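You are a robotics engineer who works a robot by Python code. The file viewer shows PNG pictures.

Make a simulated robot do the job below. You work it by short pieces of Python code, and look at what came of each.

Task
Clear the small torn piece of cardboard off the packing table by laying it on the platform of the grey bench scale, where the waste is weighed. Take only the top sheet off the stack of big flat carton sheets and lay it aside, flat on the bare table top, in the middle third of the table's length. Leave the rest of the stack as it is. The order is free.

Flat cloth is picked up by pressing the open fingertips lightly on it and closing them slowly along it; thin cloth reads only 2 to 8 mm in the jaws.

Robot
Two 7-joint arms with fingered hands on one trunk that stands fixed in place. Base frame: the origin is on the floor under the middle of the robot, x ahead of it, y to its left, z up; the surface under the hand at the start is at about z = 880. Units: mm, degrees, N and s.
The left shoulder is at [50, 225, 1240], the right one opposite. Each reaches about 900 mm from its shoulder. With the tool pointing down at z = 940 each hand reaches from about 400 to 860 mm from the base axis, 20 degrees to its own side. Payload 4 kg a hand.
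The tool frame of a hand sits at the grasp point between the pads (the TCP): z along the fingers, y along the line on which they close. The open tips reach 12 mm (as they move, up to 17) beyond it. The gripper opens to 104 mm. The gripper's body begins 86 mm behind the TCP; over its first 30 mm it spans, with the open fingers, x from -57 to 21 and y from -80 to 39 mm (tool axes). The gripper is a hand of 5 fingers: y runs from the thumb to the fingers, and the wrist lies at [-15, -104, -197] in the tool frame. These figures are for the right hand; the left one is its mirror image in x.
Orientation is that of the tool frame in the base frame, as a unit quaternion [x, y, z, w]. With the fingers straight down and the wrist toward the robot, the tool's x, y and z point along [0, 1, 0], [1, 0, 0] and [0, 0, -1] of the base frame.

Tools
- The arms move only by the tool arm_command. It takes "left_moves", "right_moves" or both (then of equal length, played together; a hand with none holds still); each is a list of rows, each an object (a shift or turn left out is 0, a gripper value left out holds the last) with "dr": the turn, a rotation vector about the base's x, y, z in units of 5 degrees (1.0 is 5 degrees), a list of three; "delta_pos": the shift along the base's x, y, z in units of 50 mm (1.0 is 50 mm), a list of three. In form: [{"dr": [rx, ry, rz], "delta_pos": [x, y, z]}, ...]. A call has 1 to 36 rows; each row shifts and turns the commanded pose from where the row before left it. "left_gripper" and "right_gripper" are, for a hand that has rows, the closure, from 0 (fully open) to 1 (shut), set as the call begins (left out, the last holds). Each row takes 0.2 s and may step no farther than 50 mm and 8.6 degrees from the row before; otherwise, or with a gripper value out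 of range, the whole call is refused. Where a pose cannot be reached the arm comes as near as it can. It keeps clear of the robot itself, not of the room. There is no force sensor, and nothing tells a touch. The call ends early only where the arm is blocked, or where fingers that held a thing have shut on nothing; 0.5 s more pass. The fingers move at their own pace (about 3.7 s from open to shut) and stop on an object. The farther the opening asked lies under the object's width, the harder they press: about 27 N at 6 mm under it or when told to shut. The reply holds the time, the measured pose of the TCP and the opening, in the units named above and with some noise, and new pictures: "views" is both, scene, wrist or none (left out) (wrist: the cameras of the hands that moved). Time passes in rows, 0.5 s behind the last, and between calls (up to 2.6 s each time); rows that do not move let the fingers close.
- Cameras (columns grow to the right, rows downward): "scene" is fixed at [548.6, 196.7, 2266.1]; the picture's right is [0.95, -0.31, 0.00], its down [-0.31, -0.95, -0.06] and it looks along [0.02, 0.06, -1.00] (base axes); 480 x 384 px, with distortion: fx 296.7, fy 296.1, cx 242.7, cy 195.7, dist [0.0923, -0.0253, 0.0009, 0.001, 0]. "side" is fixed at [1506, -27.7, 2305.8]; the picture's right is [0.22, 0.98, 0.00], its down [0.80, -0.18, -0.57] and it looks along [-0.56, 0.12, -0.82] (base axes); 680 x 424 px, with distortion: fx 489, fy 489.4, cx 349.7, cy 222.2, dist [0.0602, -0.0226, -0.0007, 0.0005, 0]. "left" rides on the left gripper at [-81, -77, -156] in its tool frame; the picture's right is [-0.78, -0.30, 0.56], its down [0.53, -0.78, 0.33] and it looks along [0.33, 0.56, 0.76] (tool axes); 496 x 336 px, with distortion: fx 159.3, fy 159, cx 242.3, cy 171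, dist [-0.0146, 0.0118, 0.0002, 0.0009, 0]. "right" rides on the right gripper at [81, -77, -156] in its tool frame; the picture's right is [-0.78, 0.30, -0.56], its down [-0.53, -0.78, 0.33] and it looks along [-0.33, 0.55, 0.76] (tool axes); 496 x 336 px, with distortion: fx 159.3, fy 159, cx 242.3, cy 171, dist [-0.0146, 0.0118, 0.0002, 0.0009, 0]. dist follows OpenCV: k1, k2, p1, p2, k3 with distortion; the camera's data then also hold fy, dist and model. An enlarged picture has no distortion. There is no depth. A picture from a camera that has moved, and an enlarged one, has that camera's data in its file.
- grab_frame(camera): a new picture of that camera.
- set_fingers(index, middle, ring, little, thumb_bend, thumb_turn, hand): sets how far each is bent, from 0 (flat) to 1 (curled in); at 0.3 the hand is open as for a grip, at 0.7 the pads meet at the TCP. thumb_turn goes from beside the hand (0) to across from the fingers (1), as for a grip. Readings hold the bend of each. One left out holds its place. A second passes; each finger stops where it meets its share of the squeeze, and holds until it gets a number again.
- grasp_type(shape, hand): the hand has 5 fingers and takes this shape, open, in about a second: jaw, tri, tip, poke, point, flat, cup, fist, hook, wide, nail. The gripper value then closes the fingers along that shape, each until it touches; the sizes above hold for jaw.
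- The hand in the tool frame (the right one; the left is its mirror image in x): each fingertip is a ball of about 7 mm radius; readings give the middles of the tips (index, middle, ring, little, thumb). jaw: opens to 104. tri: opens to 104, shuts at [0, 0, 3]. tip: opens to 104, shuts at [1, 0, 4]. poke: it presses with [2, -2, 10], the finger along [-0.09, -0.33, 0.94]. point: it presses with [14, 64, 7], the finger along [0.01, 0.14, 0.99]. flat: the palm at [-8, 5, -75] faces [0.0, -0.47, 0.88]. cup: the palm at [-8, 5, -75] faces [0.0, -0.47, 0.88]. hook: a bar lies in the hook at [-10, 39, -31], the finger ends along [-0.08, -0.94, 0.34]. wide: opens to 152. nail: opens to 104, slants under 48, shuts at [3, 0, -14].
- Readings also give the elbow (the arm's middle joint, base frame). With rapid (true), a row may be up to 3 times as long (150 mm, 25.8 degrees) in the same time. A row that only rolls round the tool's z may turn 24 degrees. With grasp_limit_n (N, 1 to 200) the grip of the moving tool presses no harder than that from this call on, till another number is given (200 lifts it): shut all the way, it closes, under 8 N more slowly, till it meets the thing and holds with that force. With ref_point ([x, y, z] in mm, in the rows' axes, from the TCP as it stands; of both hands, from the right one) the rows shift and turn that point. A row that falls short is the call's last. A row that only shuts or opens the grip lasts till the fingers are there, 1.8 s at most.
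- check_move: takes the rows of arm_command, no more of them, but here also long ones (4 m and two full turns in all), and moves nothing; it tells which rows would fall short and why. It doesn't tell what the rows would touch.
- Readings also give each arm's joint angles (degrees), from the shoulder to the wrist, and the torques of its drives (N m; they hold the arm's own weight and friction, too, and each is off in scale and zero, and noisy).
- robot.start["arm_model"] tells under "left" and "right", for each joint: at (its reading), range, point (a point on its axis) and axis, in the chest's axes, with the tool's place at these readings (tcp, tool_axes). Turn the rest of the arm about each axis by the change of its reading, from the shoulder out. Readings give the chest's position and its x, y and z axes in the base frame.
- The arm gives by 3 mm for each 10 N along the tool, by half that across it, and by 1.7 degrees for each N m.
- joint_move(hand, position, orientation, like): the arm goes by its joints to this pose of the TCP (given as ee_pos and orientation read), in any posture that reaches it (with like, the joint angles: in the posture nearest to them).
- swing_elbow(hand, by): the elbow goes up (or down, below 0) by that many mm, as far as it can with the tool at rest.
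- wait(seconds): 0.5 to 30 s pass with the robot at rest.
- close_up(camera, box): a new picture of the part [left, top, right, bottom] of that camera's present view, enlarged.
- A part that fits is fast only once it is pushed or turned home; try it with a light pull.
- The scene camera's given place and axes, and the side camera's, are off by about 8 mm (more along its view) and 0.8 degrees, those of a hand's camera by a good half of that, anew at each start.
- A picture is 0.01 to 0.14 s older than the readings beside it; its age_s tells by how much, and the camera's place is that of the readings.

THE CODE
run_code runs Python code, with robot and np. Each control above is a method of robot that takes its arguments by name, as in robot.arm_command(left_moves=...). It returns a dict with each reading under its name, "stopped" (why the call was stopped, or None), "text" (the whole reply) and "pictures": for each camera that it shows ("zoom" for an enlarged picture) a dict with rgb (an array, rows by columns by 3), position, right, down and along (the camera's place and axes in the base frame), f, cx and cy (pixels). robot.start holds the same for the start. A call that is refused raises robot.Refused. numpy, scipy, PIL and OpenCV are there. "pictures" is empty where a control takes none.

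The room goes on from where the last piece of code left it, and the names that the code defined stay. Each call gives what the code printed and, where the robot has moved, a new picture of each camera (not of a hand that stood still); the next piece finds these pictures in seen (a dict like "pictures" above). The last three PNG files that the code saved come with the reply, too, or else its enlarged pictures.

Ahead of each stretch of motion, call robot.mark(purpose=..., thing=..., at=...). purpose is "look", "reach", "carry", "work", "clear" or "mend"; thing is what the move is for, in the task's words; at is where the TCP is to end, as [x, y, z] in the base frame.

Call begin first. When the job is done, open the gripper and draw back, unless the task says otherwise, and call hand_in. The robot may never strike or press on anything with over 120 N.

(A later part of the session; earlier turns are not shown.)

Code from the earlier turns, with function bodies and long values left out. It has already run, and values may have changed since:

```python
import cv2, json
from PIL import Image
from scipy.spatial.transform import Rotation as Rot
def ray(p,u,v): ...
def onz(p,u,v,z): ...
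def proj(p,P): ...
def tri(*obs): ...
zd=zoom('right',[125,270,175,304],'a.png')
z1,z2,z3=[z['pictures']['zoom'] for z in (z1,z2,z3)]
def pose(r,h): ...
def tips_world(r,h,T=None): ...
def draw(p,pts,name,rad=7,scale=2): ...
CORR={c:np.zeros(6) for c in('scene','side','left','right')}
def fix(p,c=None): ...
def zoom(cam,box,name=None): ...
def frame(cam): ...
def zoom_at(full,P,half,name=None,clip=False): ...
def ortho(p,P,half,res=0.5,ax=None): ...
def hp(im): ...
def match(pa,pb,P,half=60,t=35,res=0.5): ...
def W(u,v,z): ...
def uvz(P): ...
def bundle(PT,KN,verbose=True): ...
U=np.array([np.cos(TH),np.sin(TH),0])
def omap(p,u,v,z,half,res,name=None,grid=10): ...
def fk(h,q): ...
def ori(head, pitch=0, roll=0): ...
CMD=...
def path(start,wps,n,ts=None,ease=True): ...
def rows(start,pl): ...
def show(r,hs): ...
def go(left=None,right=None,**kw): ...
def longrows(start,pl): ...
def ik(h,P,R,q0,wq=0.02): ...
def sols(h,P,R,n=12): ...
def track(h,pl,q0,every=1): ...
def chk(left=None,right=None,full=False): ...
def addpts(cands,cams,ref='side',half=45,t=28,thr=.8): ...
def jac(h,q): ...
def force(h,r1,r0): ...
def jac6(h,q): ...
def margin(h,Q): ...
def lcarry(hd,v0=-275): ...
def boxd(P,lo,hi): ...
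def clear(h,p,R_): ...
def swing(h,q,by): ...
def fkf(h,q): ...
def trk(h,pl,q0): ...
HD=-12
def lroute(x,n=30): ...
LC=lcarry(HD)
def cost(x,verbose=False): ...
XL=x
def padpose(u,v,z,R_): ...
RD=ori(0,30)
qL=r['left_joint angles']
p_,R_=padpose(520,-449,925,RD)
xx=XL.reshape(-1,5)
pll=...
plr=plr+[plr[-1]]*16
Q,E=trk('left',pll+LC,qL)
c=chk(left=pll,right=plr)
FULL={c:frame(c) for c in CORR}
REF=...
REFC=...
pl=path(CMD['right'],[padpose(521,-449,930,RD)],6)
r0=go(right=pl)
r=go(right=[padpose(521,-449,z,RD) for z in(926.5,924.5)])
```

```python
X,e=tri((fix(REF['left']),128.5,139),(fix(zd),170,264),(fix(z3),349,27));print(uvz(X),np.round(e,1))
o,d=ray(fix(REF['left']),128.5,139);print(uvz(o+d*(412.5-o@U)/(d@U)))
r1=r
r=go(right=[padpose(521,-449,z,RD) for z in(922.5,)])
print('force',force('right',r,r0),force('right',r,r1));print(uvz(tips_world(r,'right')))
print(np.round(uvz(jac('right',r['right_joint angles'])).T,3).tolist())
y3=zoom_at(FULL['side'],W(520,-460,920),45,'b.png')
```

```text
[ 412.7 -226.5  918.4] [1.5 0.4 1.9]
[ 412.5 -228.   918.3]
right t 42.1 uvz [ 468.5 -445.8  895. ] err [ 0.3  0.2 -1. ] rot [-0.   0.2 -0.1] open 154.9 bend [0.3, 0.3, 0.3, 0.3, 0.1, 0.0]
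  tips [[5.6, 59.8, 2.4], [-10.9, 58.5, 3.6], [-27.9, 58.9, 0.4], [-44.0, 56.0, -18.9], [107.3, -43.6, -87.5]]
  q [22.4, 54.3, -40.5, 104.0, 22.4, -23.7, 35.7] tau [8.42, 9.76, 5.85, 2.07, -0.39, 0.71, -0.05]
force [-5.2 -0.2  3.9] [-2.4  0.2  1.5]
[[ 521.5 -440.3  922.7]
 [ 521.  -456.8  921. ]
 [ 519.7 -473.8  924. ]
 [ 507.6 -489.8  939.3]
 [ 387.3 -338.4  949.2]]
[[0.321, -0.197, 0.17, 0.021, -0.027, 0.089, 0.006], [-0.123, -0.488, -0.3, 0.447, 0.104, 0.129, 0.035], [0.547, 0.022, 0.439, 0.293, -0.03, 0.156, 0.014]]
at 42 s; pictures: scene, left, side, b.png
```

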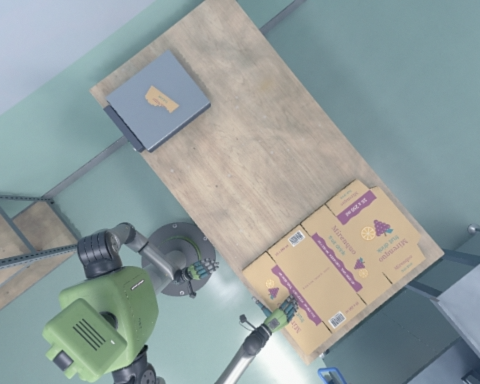

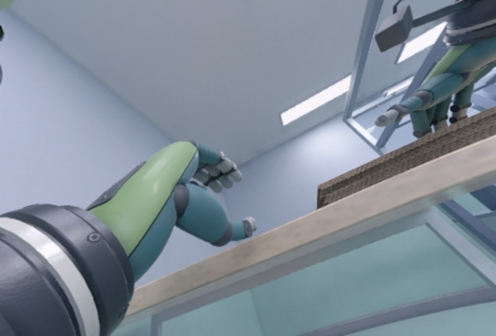

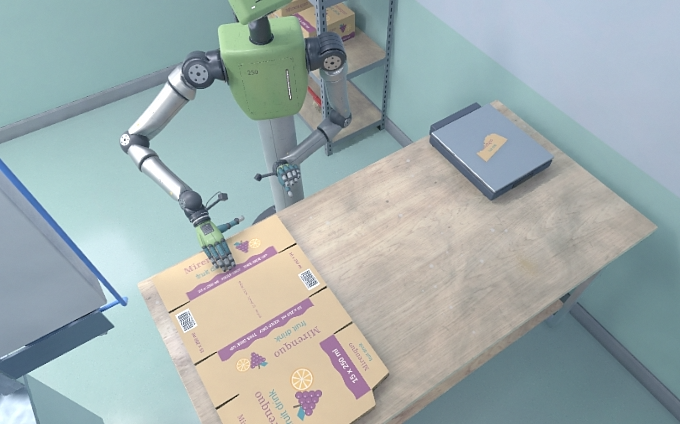

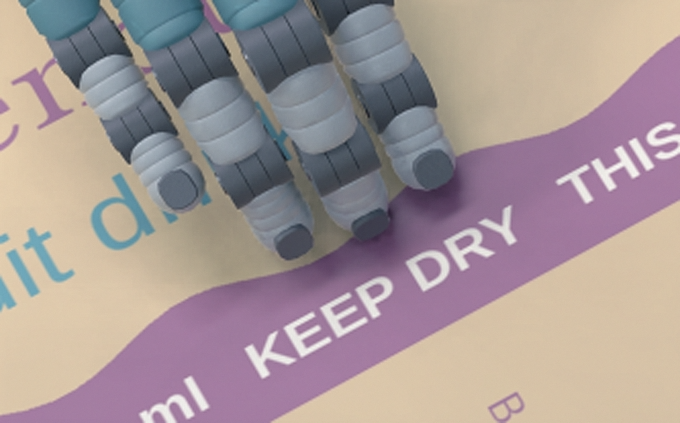

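```python
robot.mark(purpose='work',thing='top sheet of the stack',at=padpose(445,-449,922,RD)[0].round(0).tolist())
r=go(right=[padpose(u,-449,922.2,RD) for u in(519,515,510,505,501)])
print('force',force('right',r,r0));print(uvz(tips_world(r,'right')))
y1=zoom('left',[305,160,375,220],'a.png')
y2=zoom_at(FULL['side'],W(1082,-240,918),60,'b.png')
y3=zoom_at(FULL['side'],W(520,-460,920),45,'c.png')
```

```text
right t 43.4 uvz [ 448.6 -445.8  896.9] err [0.5 0.2 1.2] rot [-0.   0.2 -0.1] open 155.0 bend [0.3, 0.3, 0.3, 0.3, 0.1, 0.0]
  tips [[5.6, 59.8, 2.4], [-10.9, 60.2, 4.0], [-27.9, 58.9, 0.4], [-44.0, 56.0, -18.9], [107.3, -43.6, -87.5]]
  q [18.2, 56.5, -37.9, 107.0, 20.9, -23.2, 37.5] tau [8.05, 11.46, 6.07, 2.98, -0.26, 0.78, -0.06]
force [ 1.3 -0.6  0.5]
[[ 501.7 -440.3  924.6]
 [ 502.8 -456.8  923.4]
 [ 499.9 -473.8  925.9]
 [ 487.8 -489.8  941.2]
 [ 367.5 -338.4  951.1]]
at 43 s; pictures: scene, right, left, side, a.png, b.png, c.png
```

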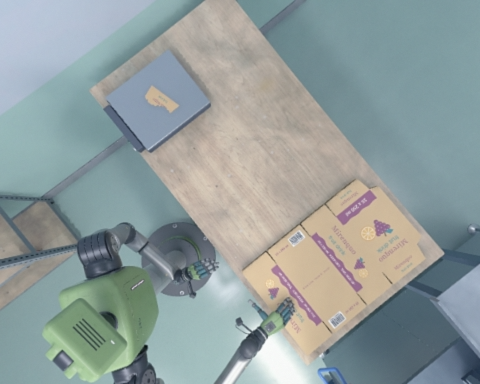

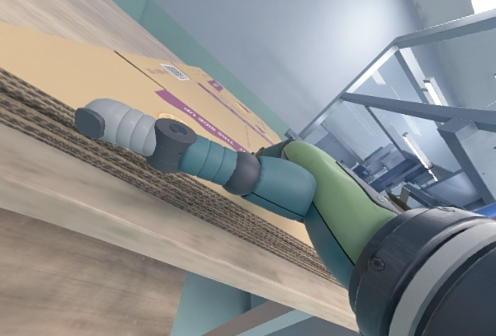

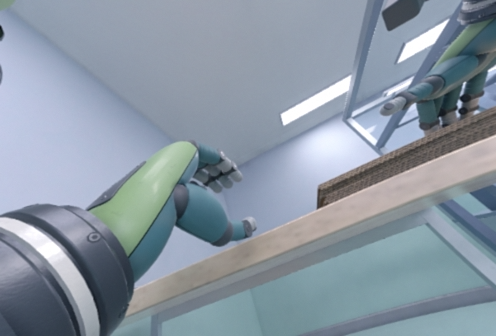

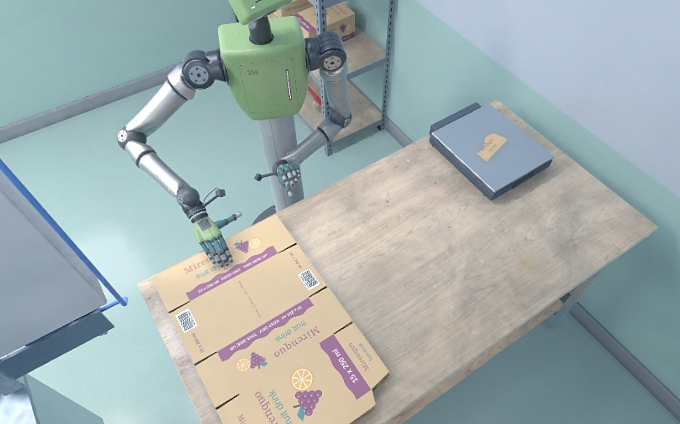

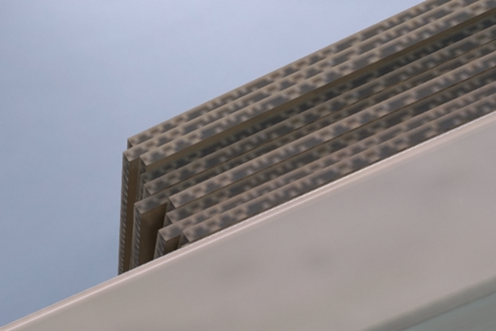

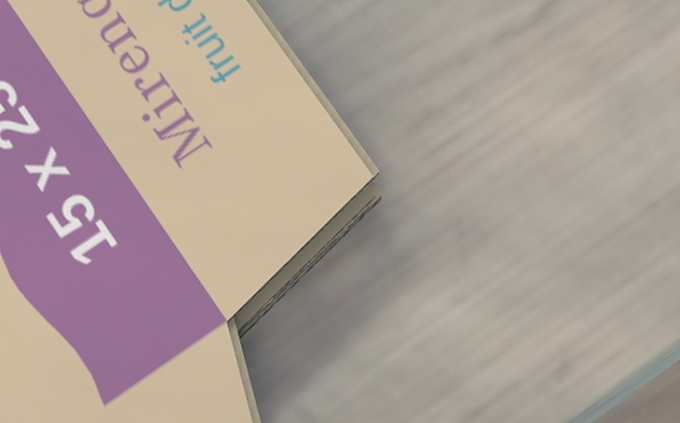

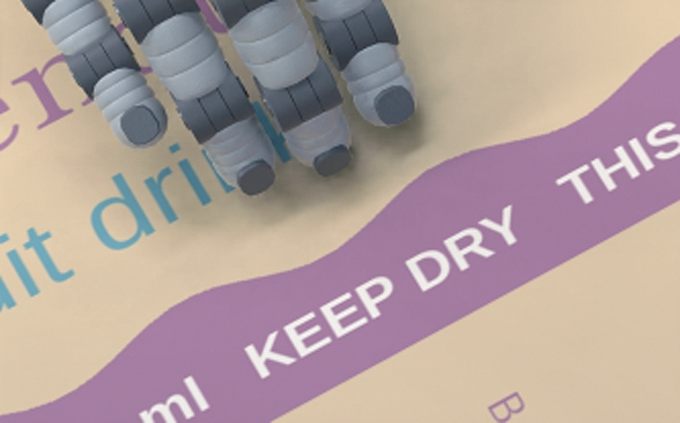

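```python
r2=r
r=go(right=[padpose(u,-449,z,RD) for u,z in((501,920.5),(500.5,919.6),(498,919.6),(494,919.6),(490,919.6))])
print('force',force('right',r,r0),force('right',r,r2));print(uvz(tips_world(r,'right')))
y1=zoom('left',[305,160,375,220],'a.png')
y2=zoom_at(FULL['side'],W(1082,-240,918),60,'b.png')
y3=zoom_at(FULL['side'],W(520,-460,920),45,'c.png')
```

```text
right t 44.8 uvz [ 436.3 -445.4  894. ] err [-0.9  0.6  0.9] rot [-0.3 -0.  -0.2] open 155.4 bend [0.29, 0.29, 0.3, 0.3, 0.09, 0.0]
  tips [[5.1, 59.6, 1.6], [-11.1, 62.3, 4.6], [-27.9, 58.9, 0.4], [-44.0, 56.0, -18.9], [107.3, -43.6, -87.5]]
  q [15.2, 57.5, -35.9, 108.5, 19.3, -22.5, 38.6] tau [6.3, 12.1, 5.66, 2.85, -0.31, 0.27, -0.01]
force [ 6.5  0.1 -0. ] [ 5.2  0.7 -0.6]
[[ 488.7 -440.4  922.4]
 [ 492.4 -456.6  921.3]
 [ 487.3 -473.4  923.3]
 [ 475.1 -489.4  938.6]
 [ 355.1 -337.6  947.4]]
at 45 s; pictures: scene, right, left, side, a.png, b.png, c.png
```

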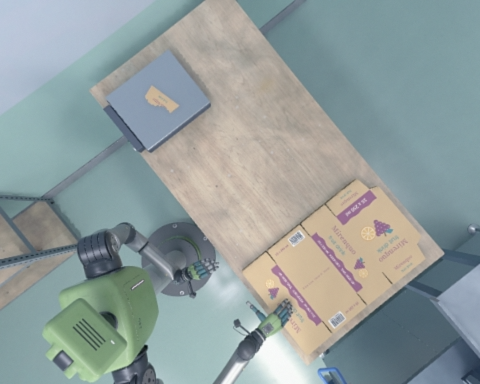

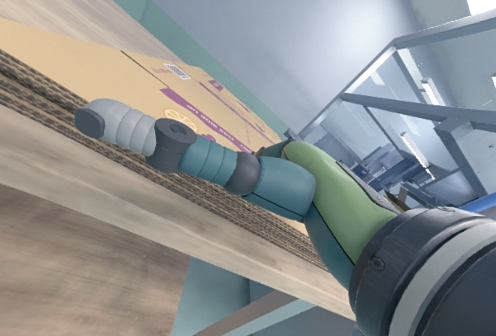

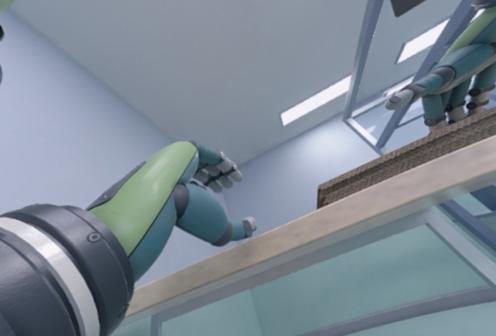

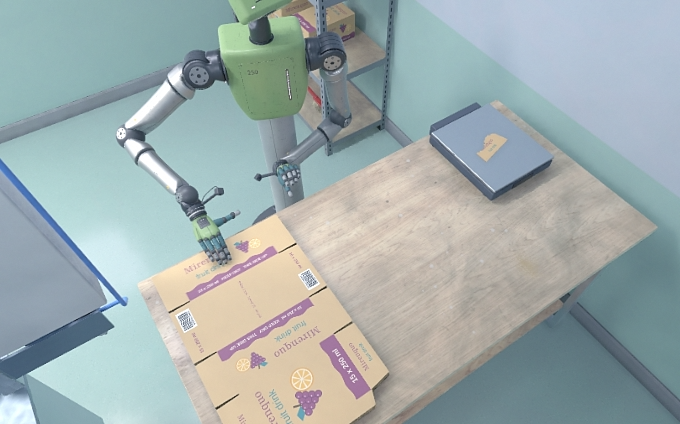

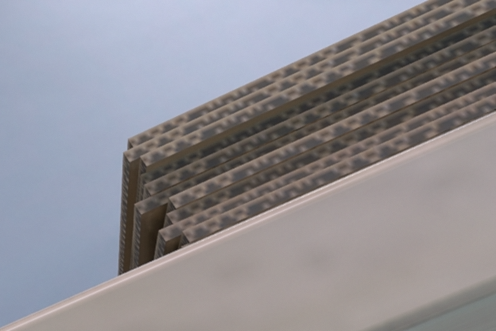

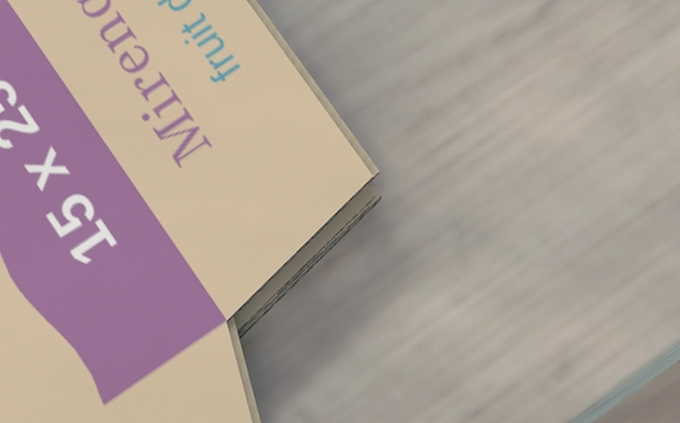

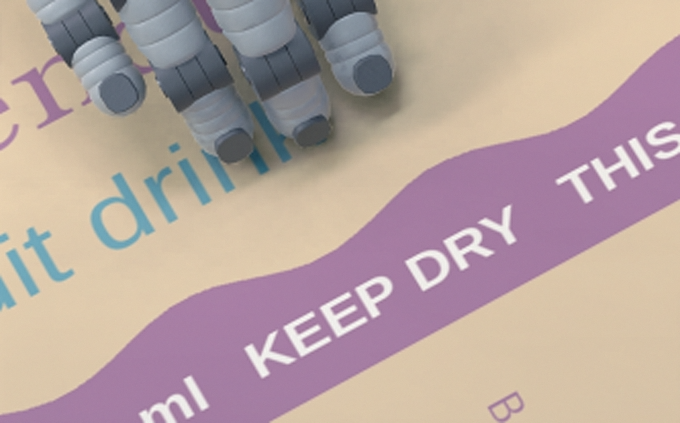

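```python
r=go(right=[padpose(u,-449,z,RD) for u,z in((490,917.3),(489,915.5),(486,915.5),(482,915.5),(478,915.5))])
print('force',force('right',r,r0),force('right',r,r2));print(uvz(tips_world(r,'right')))
y1=zoom('left',[305,160,375,220],'a.png')
y2=zoom_at(FULL['side'],W(1082,-240,918),60,'b.png')
y3=zoom_at(FULL['side'],W(490,-460,920),45,'c.png')
```

```text
right t 46.0 uvz [ 426.7 -445.1  892.5] err [1.6 0.9 3.5] rot [ 0.1 -0.6 -0.1] open 155.8 bend [0.28, 0.28, 0.3, 0.3, 0.09, 0.0]
  tips [[5.7, 61.3, 2.4], [-11.2, 63.2, 3.7], [-27.7, 59.9, -0.6], [-44.0, 56.0, -18.9], [107.3, -43.6, -87.5]]
  q [11.9, 58.2, -33.8, 109.5, 17.8, -21.0, 39.7] tau [4.64, 11.11, 3.67, 2.25, -0.04, -0.18, 0.01]
force [ 6.6 -1.1  3.8] [ 5.2 -0.5  3.4]
[[ 480.7 -439.5  921.7]
 [ 483.  -456.4  921.5]
 [ 477.9 -472.9  923.5]
 [ 465.2 -489.2  937.2]
 [ 344.8 -337.8  945.8]]
at 46 s; pictures: scene, right, left, side, a.png, b.png, c.png
```

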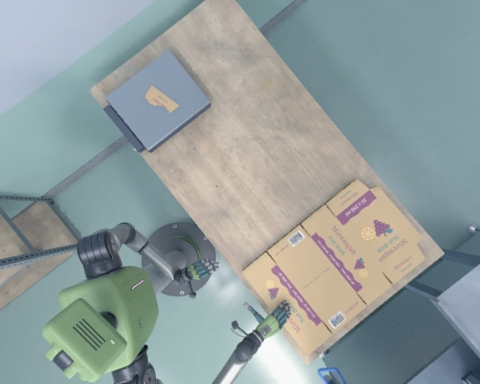

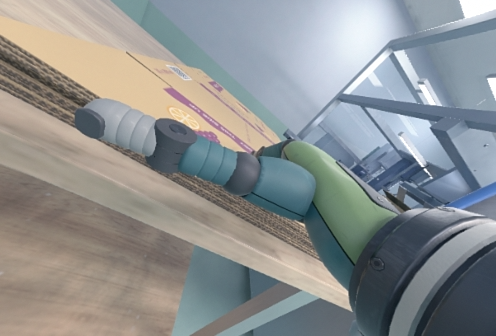

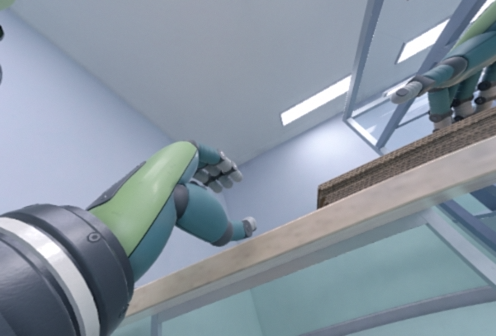

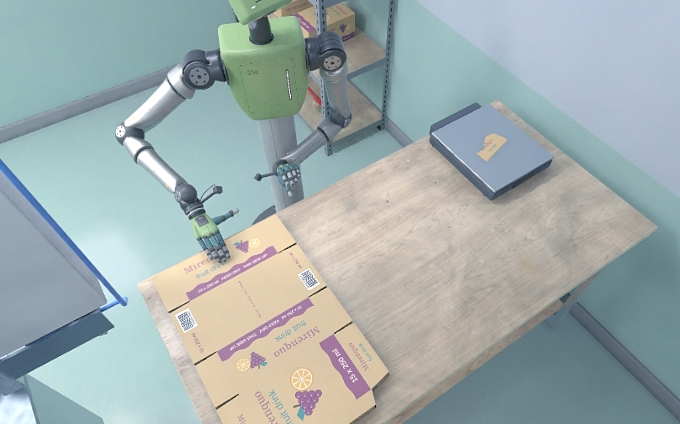

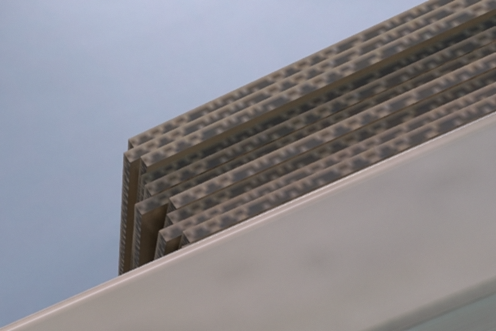

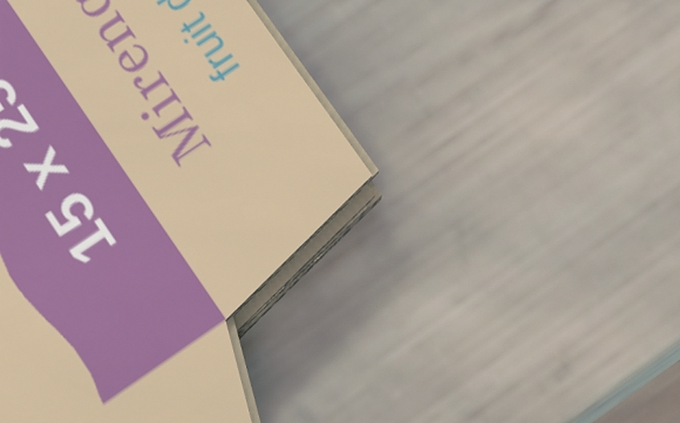

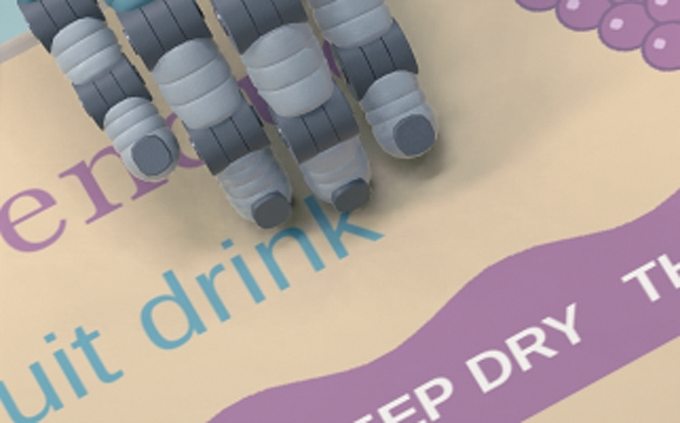

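```python
def corners(name='a.png'):
    ims=[]
    for k,(u,v) in dict(NL=(413,-224),NR=(413,-676),FL=(1082,-221),FR=(1082,-674)).items():
        z=zoom_at(FULL['scene'],W(u,v,918),45)
        ims.append(np.vstack([omap(REFC[k],u,v,918.3,40,.25),omap(z,u,v,918.3,40,.25)]))
    Image.fromarray(np.hstack(ims)).save(name)
corners()
now=zoom('side',[120,200,420,424])
for u,v in[(700,-260),(610,-640),(1000,-260),(960,-440),(830,-550),(480,-370)]:
    s,Q_=match(REF['side'],now,W(u,v,918.3));print(u,v,round(s,2),np.round(uvz(Q_-W(u,v,918.3)),2))
ims=[]
for v in(-255,-645):
    ims.append(np.hstack([omap(zoom_at(FULL['scene'],W(u,v,918),48),u,v,918.3,48,.24) for u in(558,754,899)]))
Image.fromarray(np.vstack(ims)).save('b.png')
```

```text
700 -260 0.96 [-0.5  0.   0. ]
610 -640 0.98 [-0.5  0.1  0. ]
1000 -260 0.99 [-0.6 -0.   0. ]
960 -440 0.99 [-0.6 -0.   0. ]
830 -550 0.99 [-0.6 -0.   0. ]
480 -370 0.99 [-0.5  0.   0. ]
at 46 s; pictures: a.png, b.png
```

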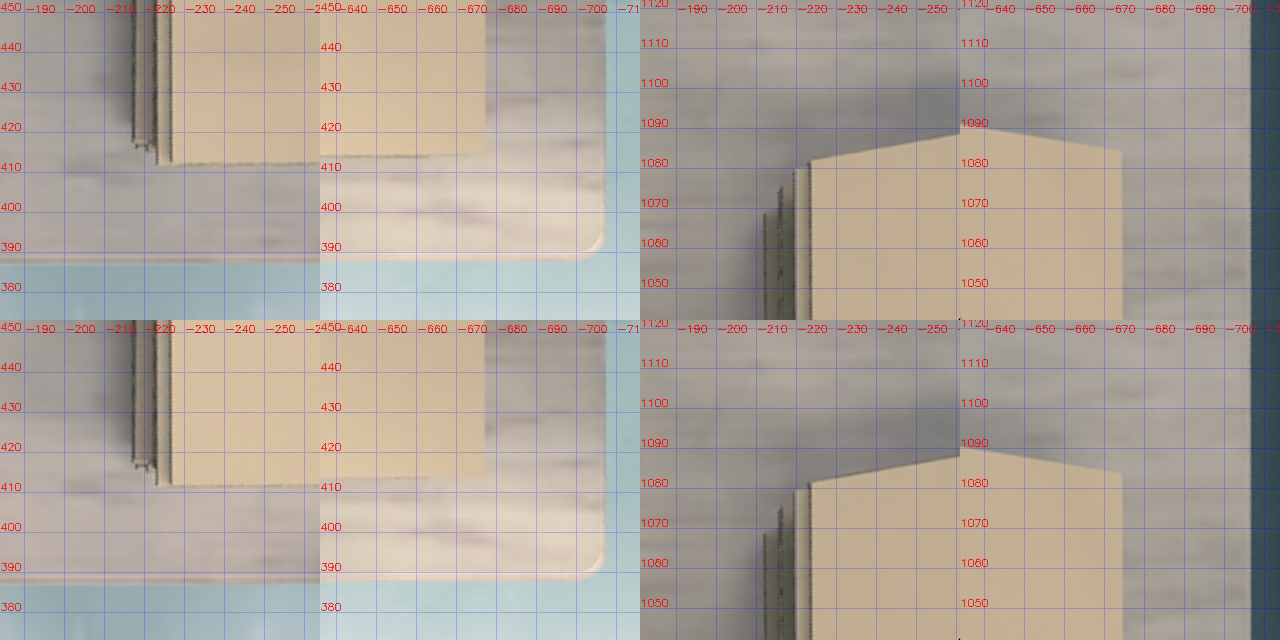

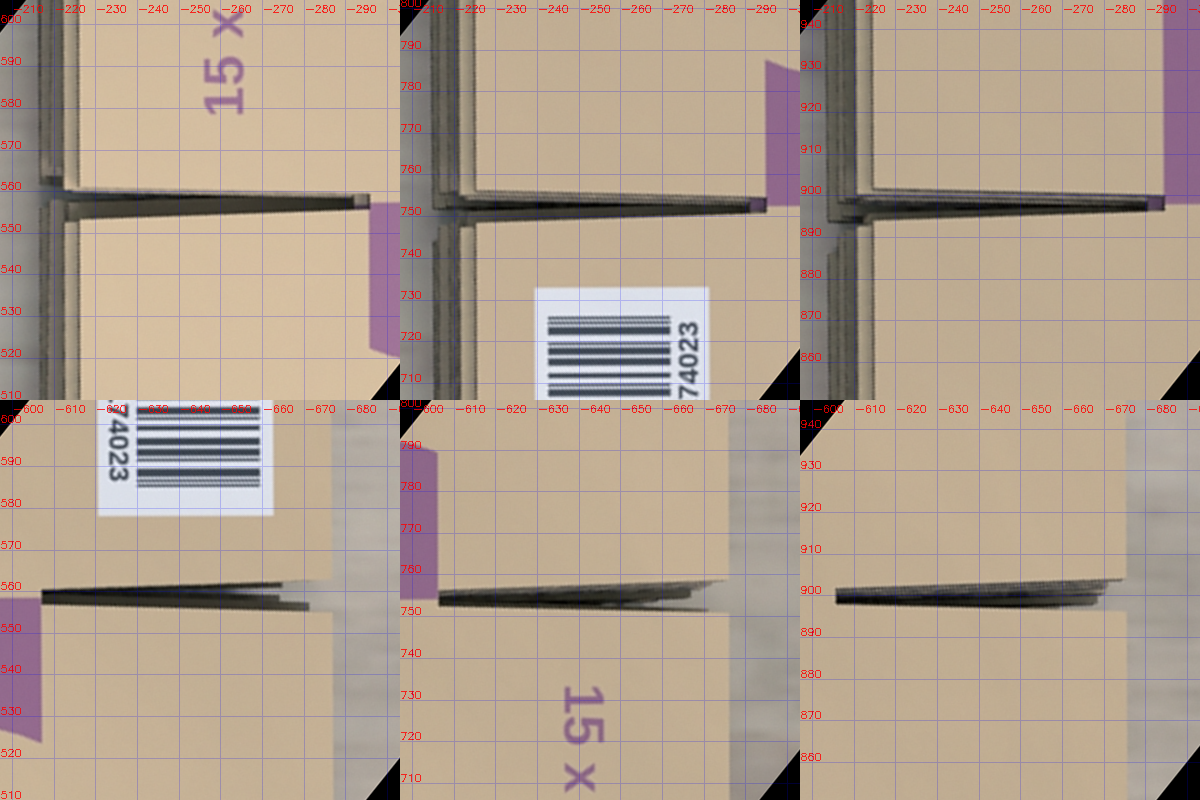

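```python
RD2=ori(0,44)
pl=[padpose(478,-449,914,ori(0,34)),padpose(477.5,-449,912,ori(0,39)),padpose(477,-449,910,ori(0,43)),padpose(476,-449,908.5,RD2),padpose(473,-449,908.5,RD2),padpose(469,-449,908.5,RD2),padpose(466,-449,908.5,RD2)]
r=go(right=pl)
print('force',force('right',r,r0),force('right',r,r2));print(uvz(tips_world(r,'right')))
y1=zoom('left',[305,160,375,220],'a.png')
y2=zoom_at(FULL['side'],W(1082,-240,918),60,'b.png')
y3=zoom_at(FULL['side'],W(490,-460,920),45,'c.png')
now=zoom('side',[120,200,420,424])
for u,v in[(700,-260),(610,-640),(960,-440)]:
    s,Q_=match(REF['side'],now,W(u,v,918.3));print(u,v,round(s,2),np.round(uvz(Q_-W(u,v,918.3)),2))
```

```text
right t 47.8 uvz [ 422.7 -445.3  876.4] err [1.6 0.7 6.4] rot [-0.3 -0.9 -0. ] open 157.1 bend [0.26, 0.27, 0.28, 0.3, 0.09, 0.0]
  tips [[6.1, 64.1, 2.0], [-9.9, 66.2, 1.7], [-27.2, 62.8, -0.7], [-44.0, 56.0, -18.9], [107.3, -43.6, -87.5]]
  q [-3.3, 45.6, -18.3, 104.2, 3.8, -3.2, 37.6] tau [0.83, 10.95, 1.28, 0.82, 0.02, -0.84, -0.12]
force [11.  -3.8  8.5] [ 9.5 -2.9  7.9]
[[ 469.6 -439.   920.2]
 [ 470.8 -455.   921.9]
 [ 466.7 -472.3  921.3]
 [ 449.  -489.   929.5]
 [ 330.2 -337.7  907.2]]
700 -260 0.96 [-1.5  0.1  0. ]
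610 -640 0.98 [-1.5  0.1  0. ]
960 -440 1.0 [-1.7 -0.   0. ]
at 48 s; pictures: scene, right, left, side, a.png, b.png, c.png
```

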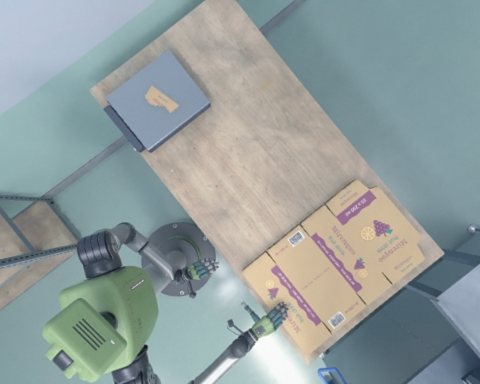

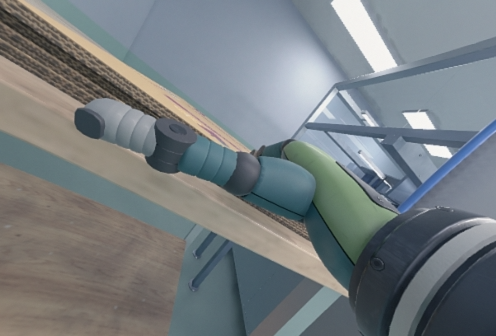

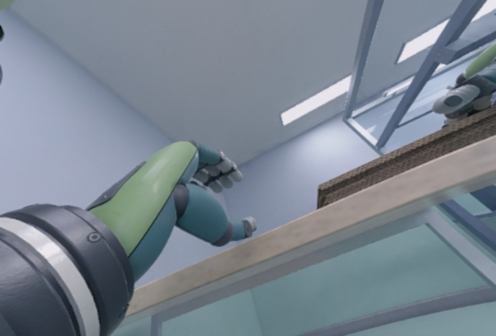

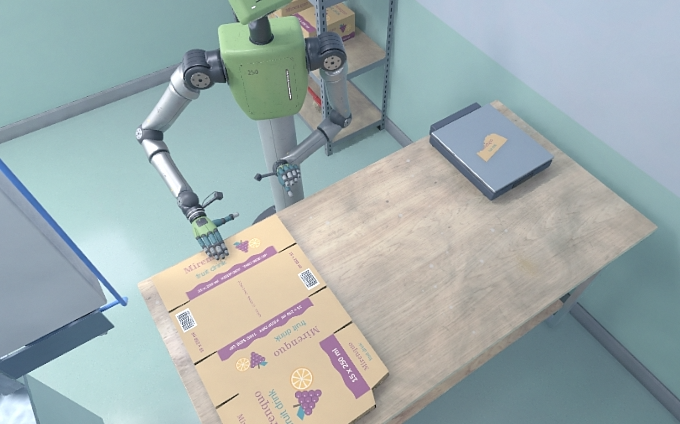

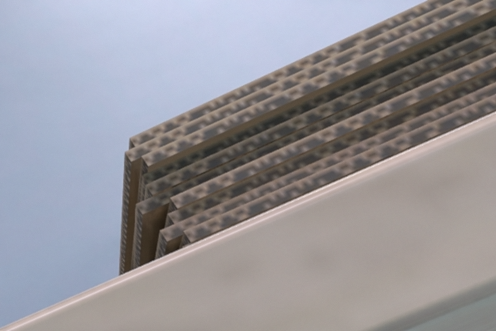

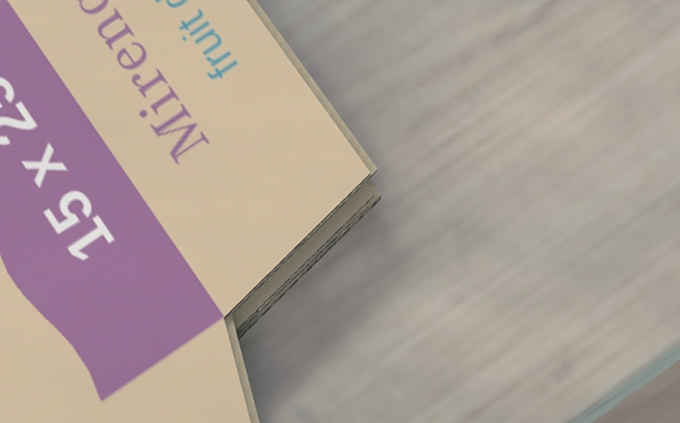

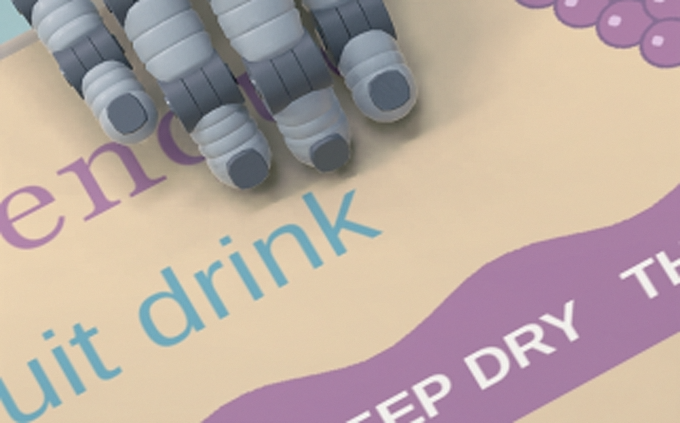

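```python
IDX=np.array([6,59,3.])
def idxpose(u,v,z,R_): return (W(u,v,z)-R_.apply(IDX),R_)
def rolled(hd,pit,rl):
    ax=W(np.cos(np.radians(hd)),np.sin(np.radians(hd)),0)
    return Rot.from_rotvec(ax*np.radians(-rl))*ori(hd,pit)
RH=rolled(38,15,22)
p_,R_=idxpose(557,-220,923,RH)
TT=np.array([[6,59,3],[-11,59,4],[-28,60,0],[-43,57,-19],[107,-44,-87],[81,-77,-156],[-15,-104,-197]])
print(uvz(p_+R_.apply(TT)))
qR=r['right_joint angles'];qL=r['left_joint angles']
ra=path(CMD['right'],[padpose(472,-447,945,ori(0,40)),idxpose(520,-320,975,rolled(22,24,12)),idxpose(559,-214,936,RH)],16)
Q,E=trk('right',ra,qR);print(margin('right',Q).round(0),abs(np.diff(Q,axis=0)).max(0).round(0),Q[-1].round(0))
print(Q.round(0))
chk(right=ra)
for hd in(-12,-20,-28):
  for pit in(80,):
    la=path(CMD['left'],[(W(345,-250,917),ori(hd,pit+4)),(W(399,-305,916),ori(hd,pit))],10)
    lb=[(W(380,-268,925),ori(hd,pit)),(W(360,-230,925),ori(hd,pit))]+[(W(360,v,925),ori(hd,pit+5)) for v in range(-190,270,38)]+[(W(360,266,883),ori(hd,pit+5))]
    Q,E=trk('left',la+lb,qL);print(hd,pit,margin('left',Q).round(0),Q[9].round(0),E[9,0].round(0),Q[-1].round(0));chk(left=la+lb)
omap(zoom_at(FULL['scene'],W(557,-224,918),30),557,-224,918.3,25,.07,'a.png',5)
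omap(zoom_at(FULL['side'],W(557,-224,918),30),557,-224,918.3,25,.07,'b.png',5);
```

```text
[[ 557.  -220.   923. ]
 [ 567.1 -232.5  928.5]
 [ 575.8 -243.8  938.7]
 [ 574.2 -254.4  960.6]
 [ 388.7 -204.   941.1]
 [ 350.9 -236.5 1004.7]
 [ 369.3 -319.6 1070.9]]
[ 63.  64.  74.  30. 123.  76. 131.] [8. 4. 7. 3. 5. 4. 5.] [ 56.  41. -73. 106.  40. -39.   2.]
[[ -3.  47. -19. 105.   5.  -5.  38.]
 [ -1.  50. -21. 108.   7.  -9.  40.]
 [  3.  54. -23. 111.  10. -13.  41.]
 [  8.  58. -29. 112.  13. -15.  40.]
 [ 15.  61. -36. 113.  17. -16.  38.]
 [ 23.  63. -43. 113.  22. -18.  35.]
 [ 30.  63. -50. 114.  27. -21.  30.]
 [ 37.  62. -55. 114.  32. -24.  25.]
 [ 42.  60. -59. 114.  36. -27.  20.]
 [ 47.  58. -63. 113.  40. -30.  16.]
 [ 49.  55. -65. 113.  41. -32.  13.]
 [ 51.  52. -67. 112.  41. -34.  10.]
 [ 53.  49. -69. 110.  41. -36.   7.]
 [ 55.  45. -71. 108.  41. -38.   5.]
 [ 55.  42. -72. 107.  40. -39.   3.]
 [ 56.  41. -73. 106.  40. -39.   2.]]
every row is in reach
-12 80 [25.  7. 86. 30. 31.  9. 27.] [   6.  -16.  -55.   66. -126.  -73.  108.] [ 95. 113. 911.] [ -37.   58.  -43.  101. -116. -105.  145.]
every row is in reach
-20 80 [28. 13. 85. 30. 31.  8. 22.] [   6.  -10.  -57.   72. -124.  -66.  111.] [ 96. 146. 902.] [ -34.   62.  -48.   99. -118. -105.  150.]
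every row is in reach
-28 80 [33. 18. 84. 30. 31.  8. 16.] [   7.   -5.  -59.   77. -122.  -59.  115.] [102. 178. 897.] [ -30.   66.  -52.   96. -120. -106.  156.]
every row is in reach
at 48 s; pictures: scene, side, a.png, b.png
```

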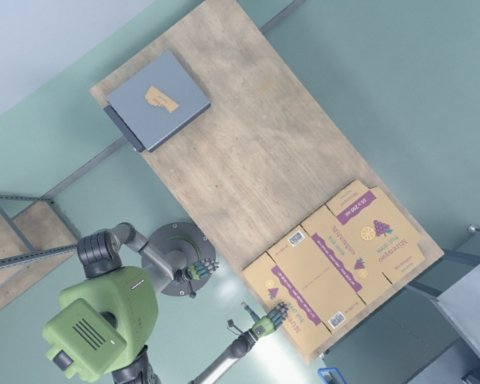

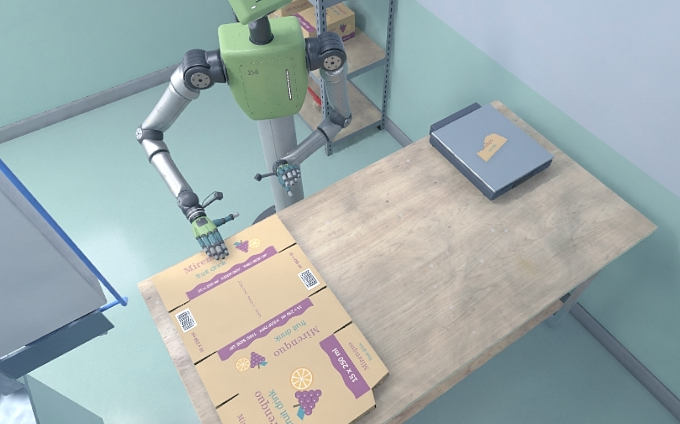

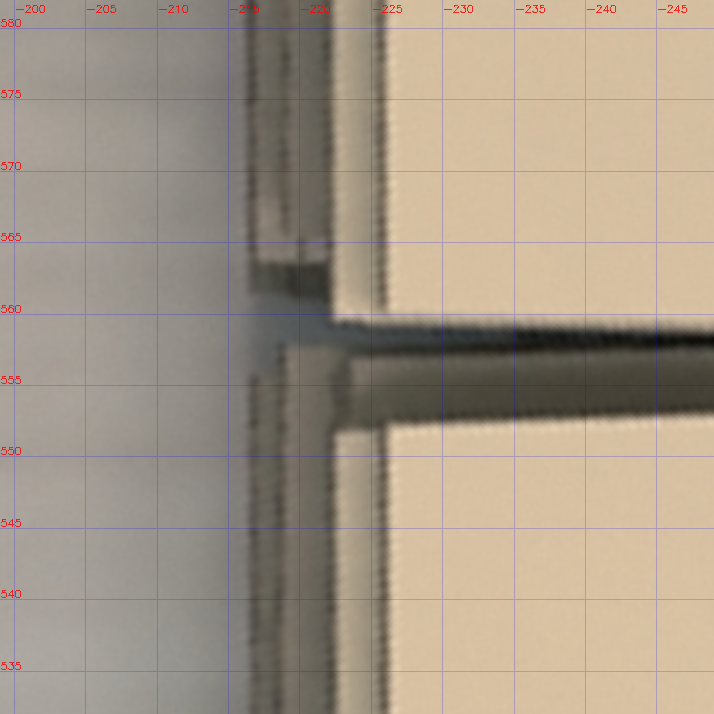

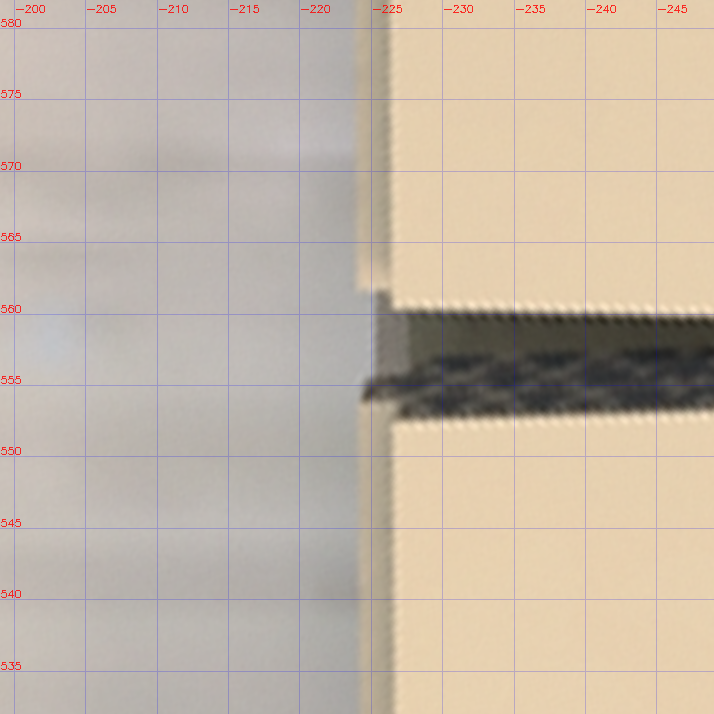

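```python
RH=rolled(38,13,25)
robot.mark(purpose='mend',thing='top sheet of the stack',at=idxpose(557,-219.5,930,RH)[0].round(0).tolist())
ra=path(CMD['right'],[padpose(468,-448,942,ori(0,41)),idxpose(520,-320,972,rolled(22,23,14)),idxpose(556,-221,943,RH)],15)+[idxpose(557,-219.5,935,RH),idxpose(557,-219.5,930.5,RH)]
print(np.array([uvz(p+R_.apply(TT[4])) for p,R_ in ra]).round(0)[:, [0,2]].T)
assert all((lambda t:t[0]<395 or t[2]>936)(uvz(p+R_.apply(TT[4]))) for p,R_ in ra)
rh=r=go(right=ra)
T=tips_world(r,'right');print(uvz(T))
FULL={c:frame(c) for c in CORR}
def look(P,T,half=24):
    zs=[zoom_at(FULL[c],P,half) for c in('scene','side')]
    for z,n in zip(zs,'ab'): draw(fix(z),T[:1],n+'.png',scale=1.5)
    return zs
zs=look(W(557,-224,922),T)
```

```text
[[329. 330. 330. 330. 332. 337. 343. 350. 356. 361. 367. 373. 380. 385.
  388. 389. 389.]
 [913. 933. 949. 959. 967. 975. 981. 986. 988. 987. 982. 976. 968. 962.
  959. 951. 946.]]
right t 51.6 uvz [ 516.5 -263.   923. ] err [-0.7  0.1 -0.7] rot [-0.   0.4  0.2] open 153.1 bend [0.32, 0.3, 0.3, 0.3, 0.09, 0.0]
  tips [[6.4, 53.8, 4.9], [-11.3, 59.0, 4.0], [-28.3, 59.5, -0.2], [-44.0, 56.0, -18.9], [107.3, -43.6, -87.5]]
  q [56.1, 40.7, -73.8, 106.6, 36.4, -42.0, 3.7] tau [11.16, 1.62, 6.98, 1.81, -0.54, 0.72, 0.07]
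[[ 553.1 -222.9  926.6]
 [ 566.4 -231.8  935.9]
 [ 574.5 -242.8  946.8]
 [ 572.9 -252.9  969.3]
 [ 388.  -199.8  946.9]]
at 52 s; pictures: scene, right, left, side, a.png, b.png
```

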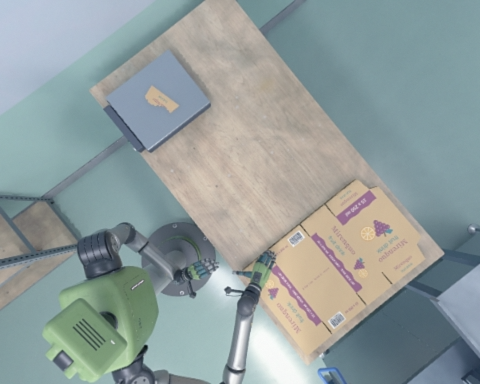

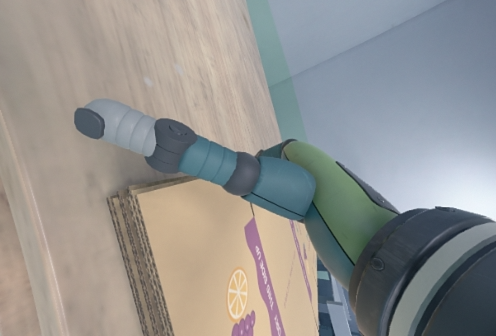

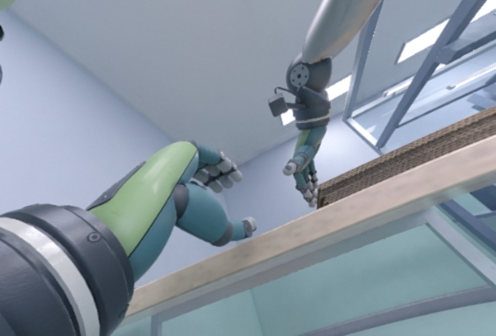

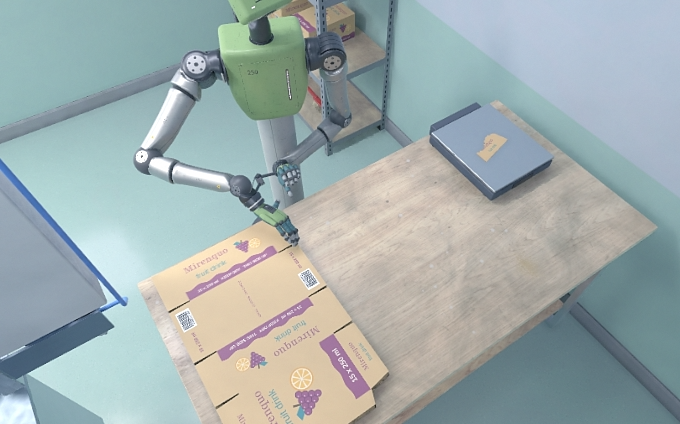

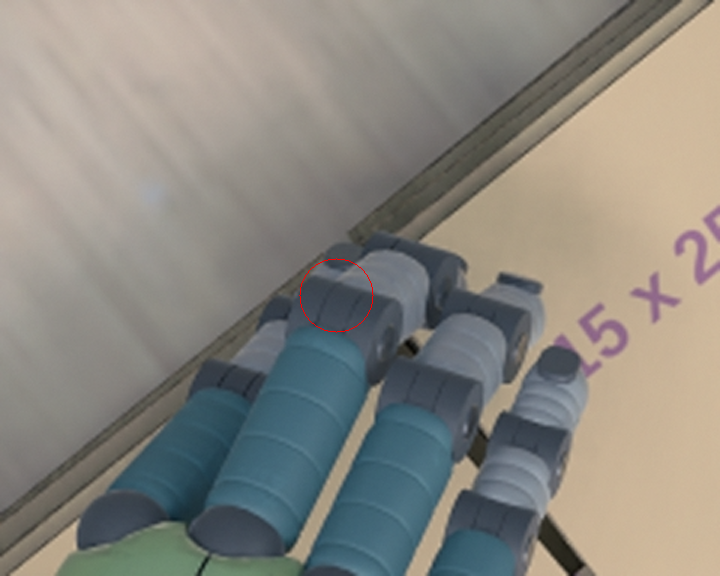

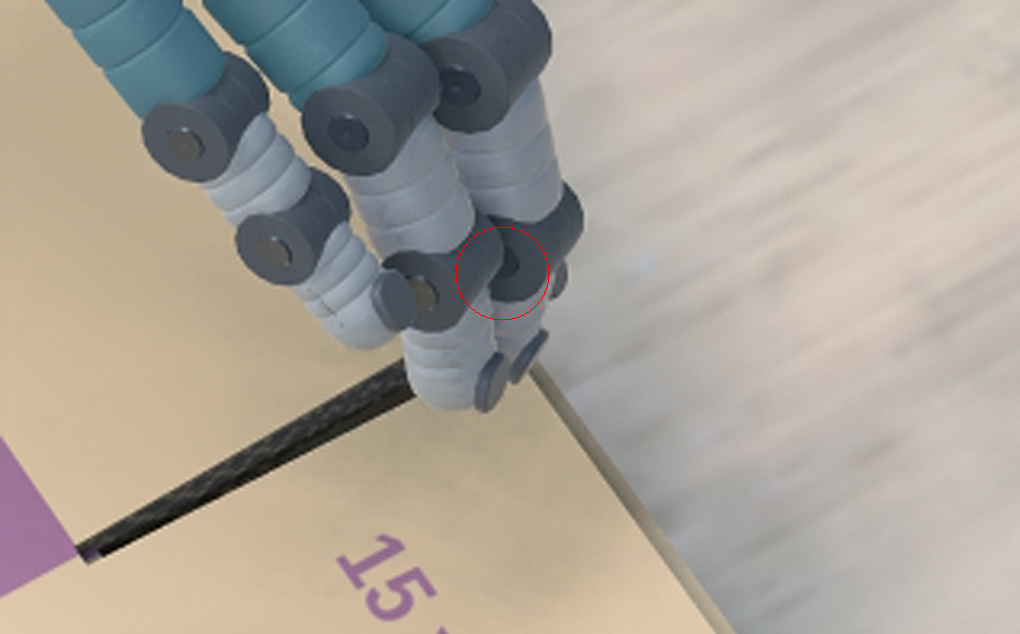

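```python
yl=zoom('left',[293,180,333,215]);draw(fix(yl),T[:2],'a.png',scale=2)
im=np.array(Image.open('a.png'))
for P in(W(553,-226.2,918.3),W(553,-223.1,915.3),W(411.5,-227.2,918.3)):
    u,v=proj(fix(yl),P)[0];cv2.drawMarker(im,(int(2*u+1),int(2*v+1)),(0,255,0),0,10,1);print(u,v)
Image.fromarray(im).save('a.png');print(proj(fix(yl),T[0]),yl['f']/np.linalg.norm(T[0]-yl['position']))
yr=zoom('right',[95,165,215,245],'b.png')
```

```text
274.1258075248595 266.2945718621637
268.5979873779047 283.51264817439164
283.98046598212795 47.48961137779091
[[241.3 240.2]] 3.797546385817766
at 52 s; pictures: a.png, b.png
```

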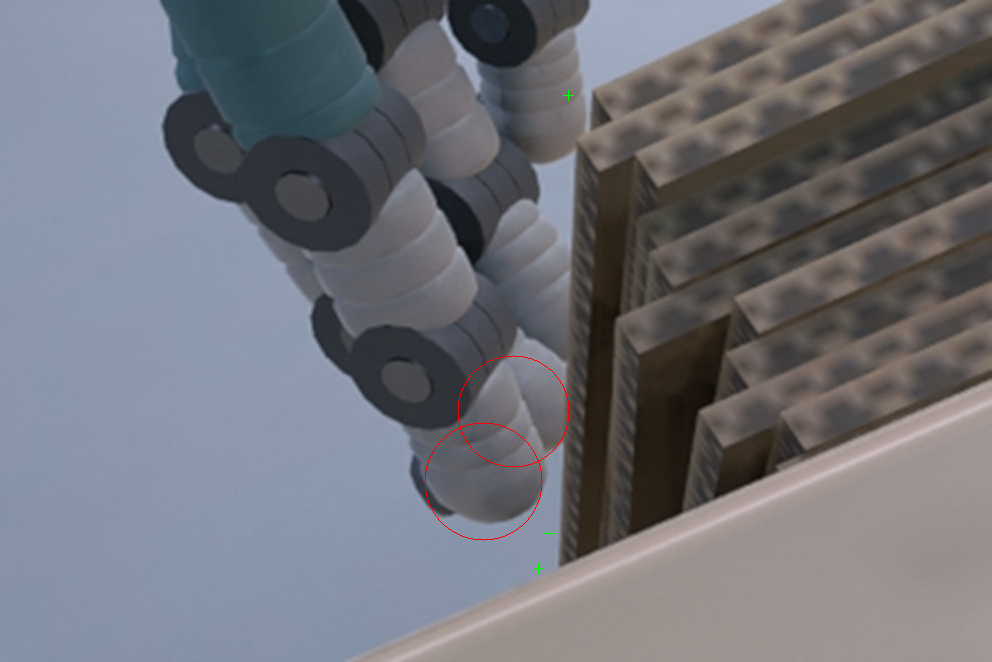

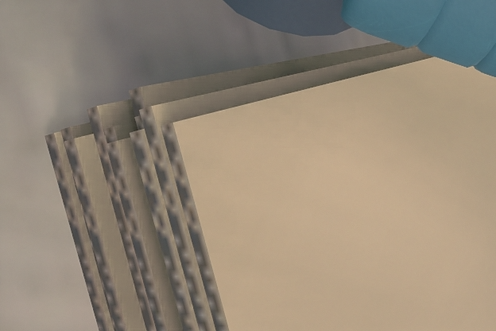

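```python
robot.mark(purpose='work',thing='top sheet of the stack',at=idxpose(521,-256,922.5,RH)[0].round(0).tolist())
pl=[idxpose(*a,RH) for a in[(557,-220,927.5),(557,-220.8,925),(556,-222.5,923),(554,-225.5,922.6),(551,-229,922.6),(548,-232,922.6)]]
r=go(right=pl)
T=tips_world(r,'right');print(uvz(T[0]),'force',force('right',r,rh))
yl=zoom('left',[293,165,353,215],'a.png')
yr=zoom('right',[95,165,215,245],'b.png')
omap(zoom_at(FULL['side'],W(490,-240,918),100),490,-240,918.3,100,.25,'c.png');
```

```text
right t 53.2 uvz [ 507.6 -274.8  915.8] err [-0.6  0.8  0. ] rot [0.2 0.3 0.1] open 154.3 bend [0.31, 0.3, 0.3, 0.3, 0.08, 0.0]
  tips [[6.0, 57.2, 3.3], [-11.3, 59.0, 4.0], [-28.3, 59.5, -0.2], [-44.0, 56.0, -18.9], [107.3, -43.6, -87.5]]
  q [54.8, 43.0, -73.8, 107.1, 36.5, -39.8, 3.0] tau [10.68, 4.31, 5.96, 1.44, -0.22, 0.29, -0.17]
[ 546.2 -232.5  921.9] force [3.  1.4 0.5]
at 53 s; pictures: scene, right, left, side, a.png, b.png, c.png
```

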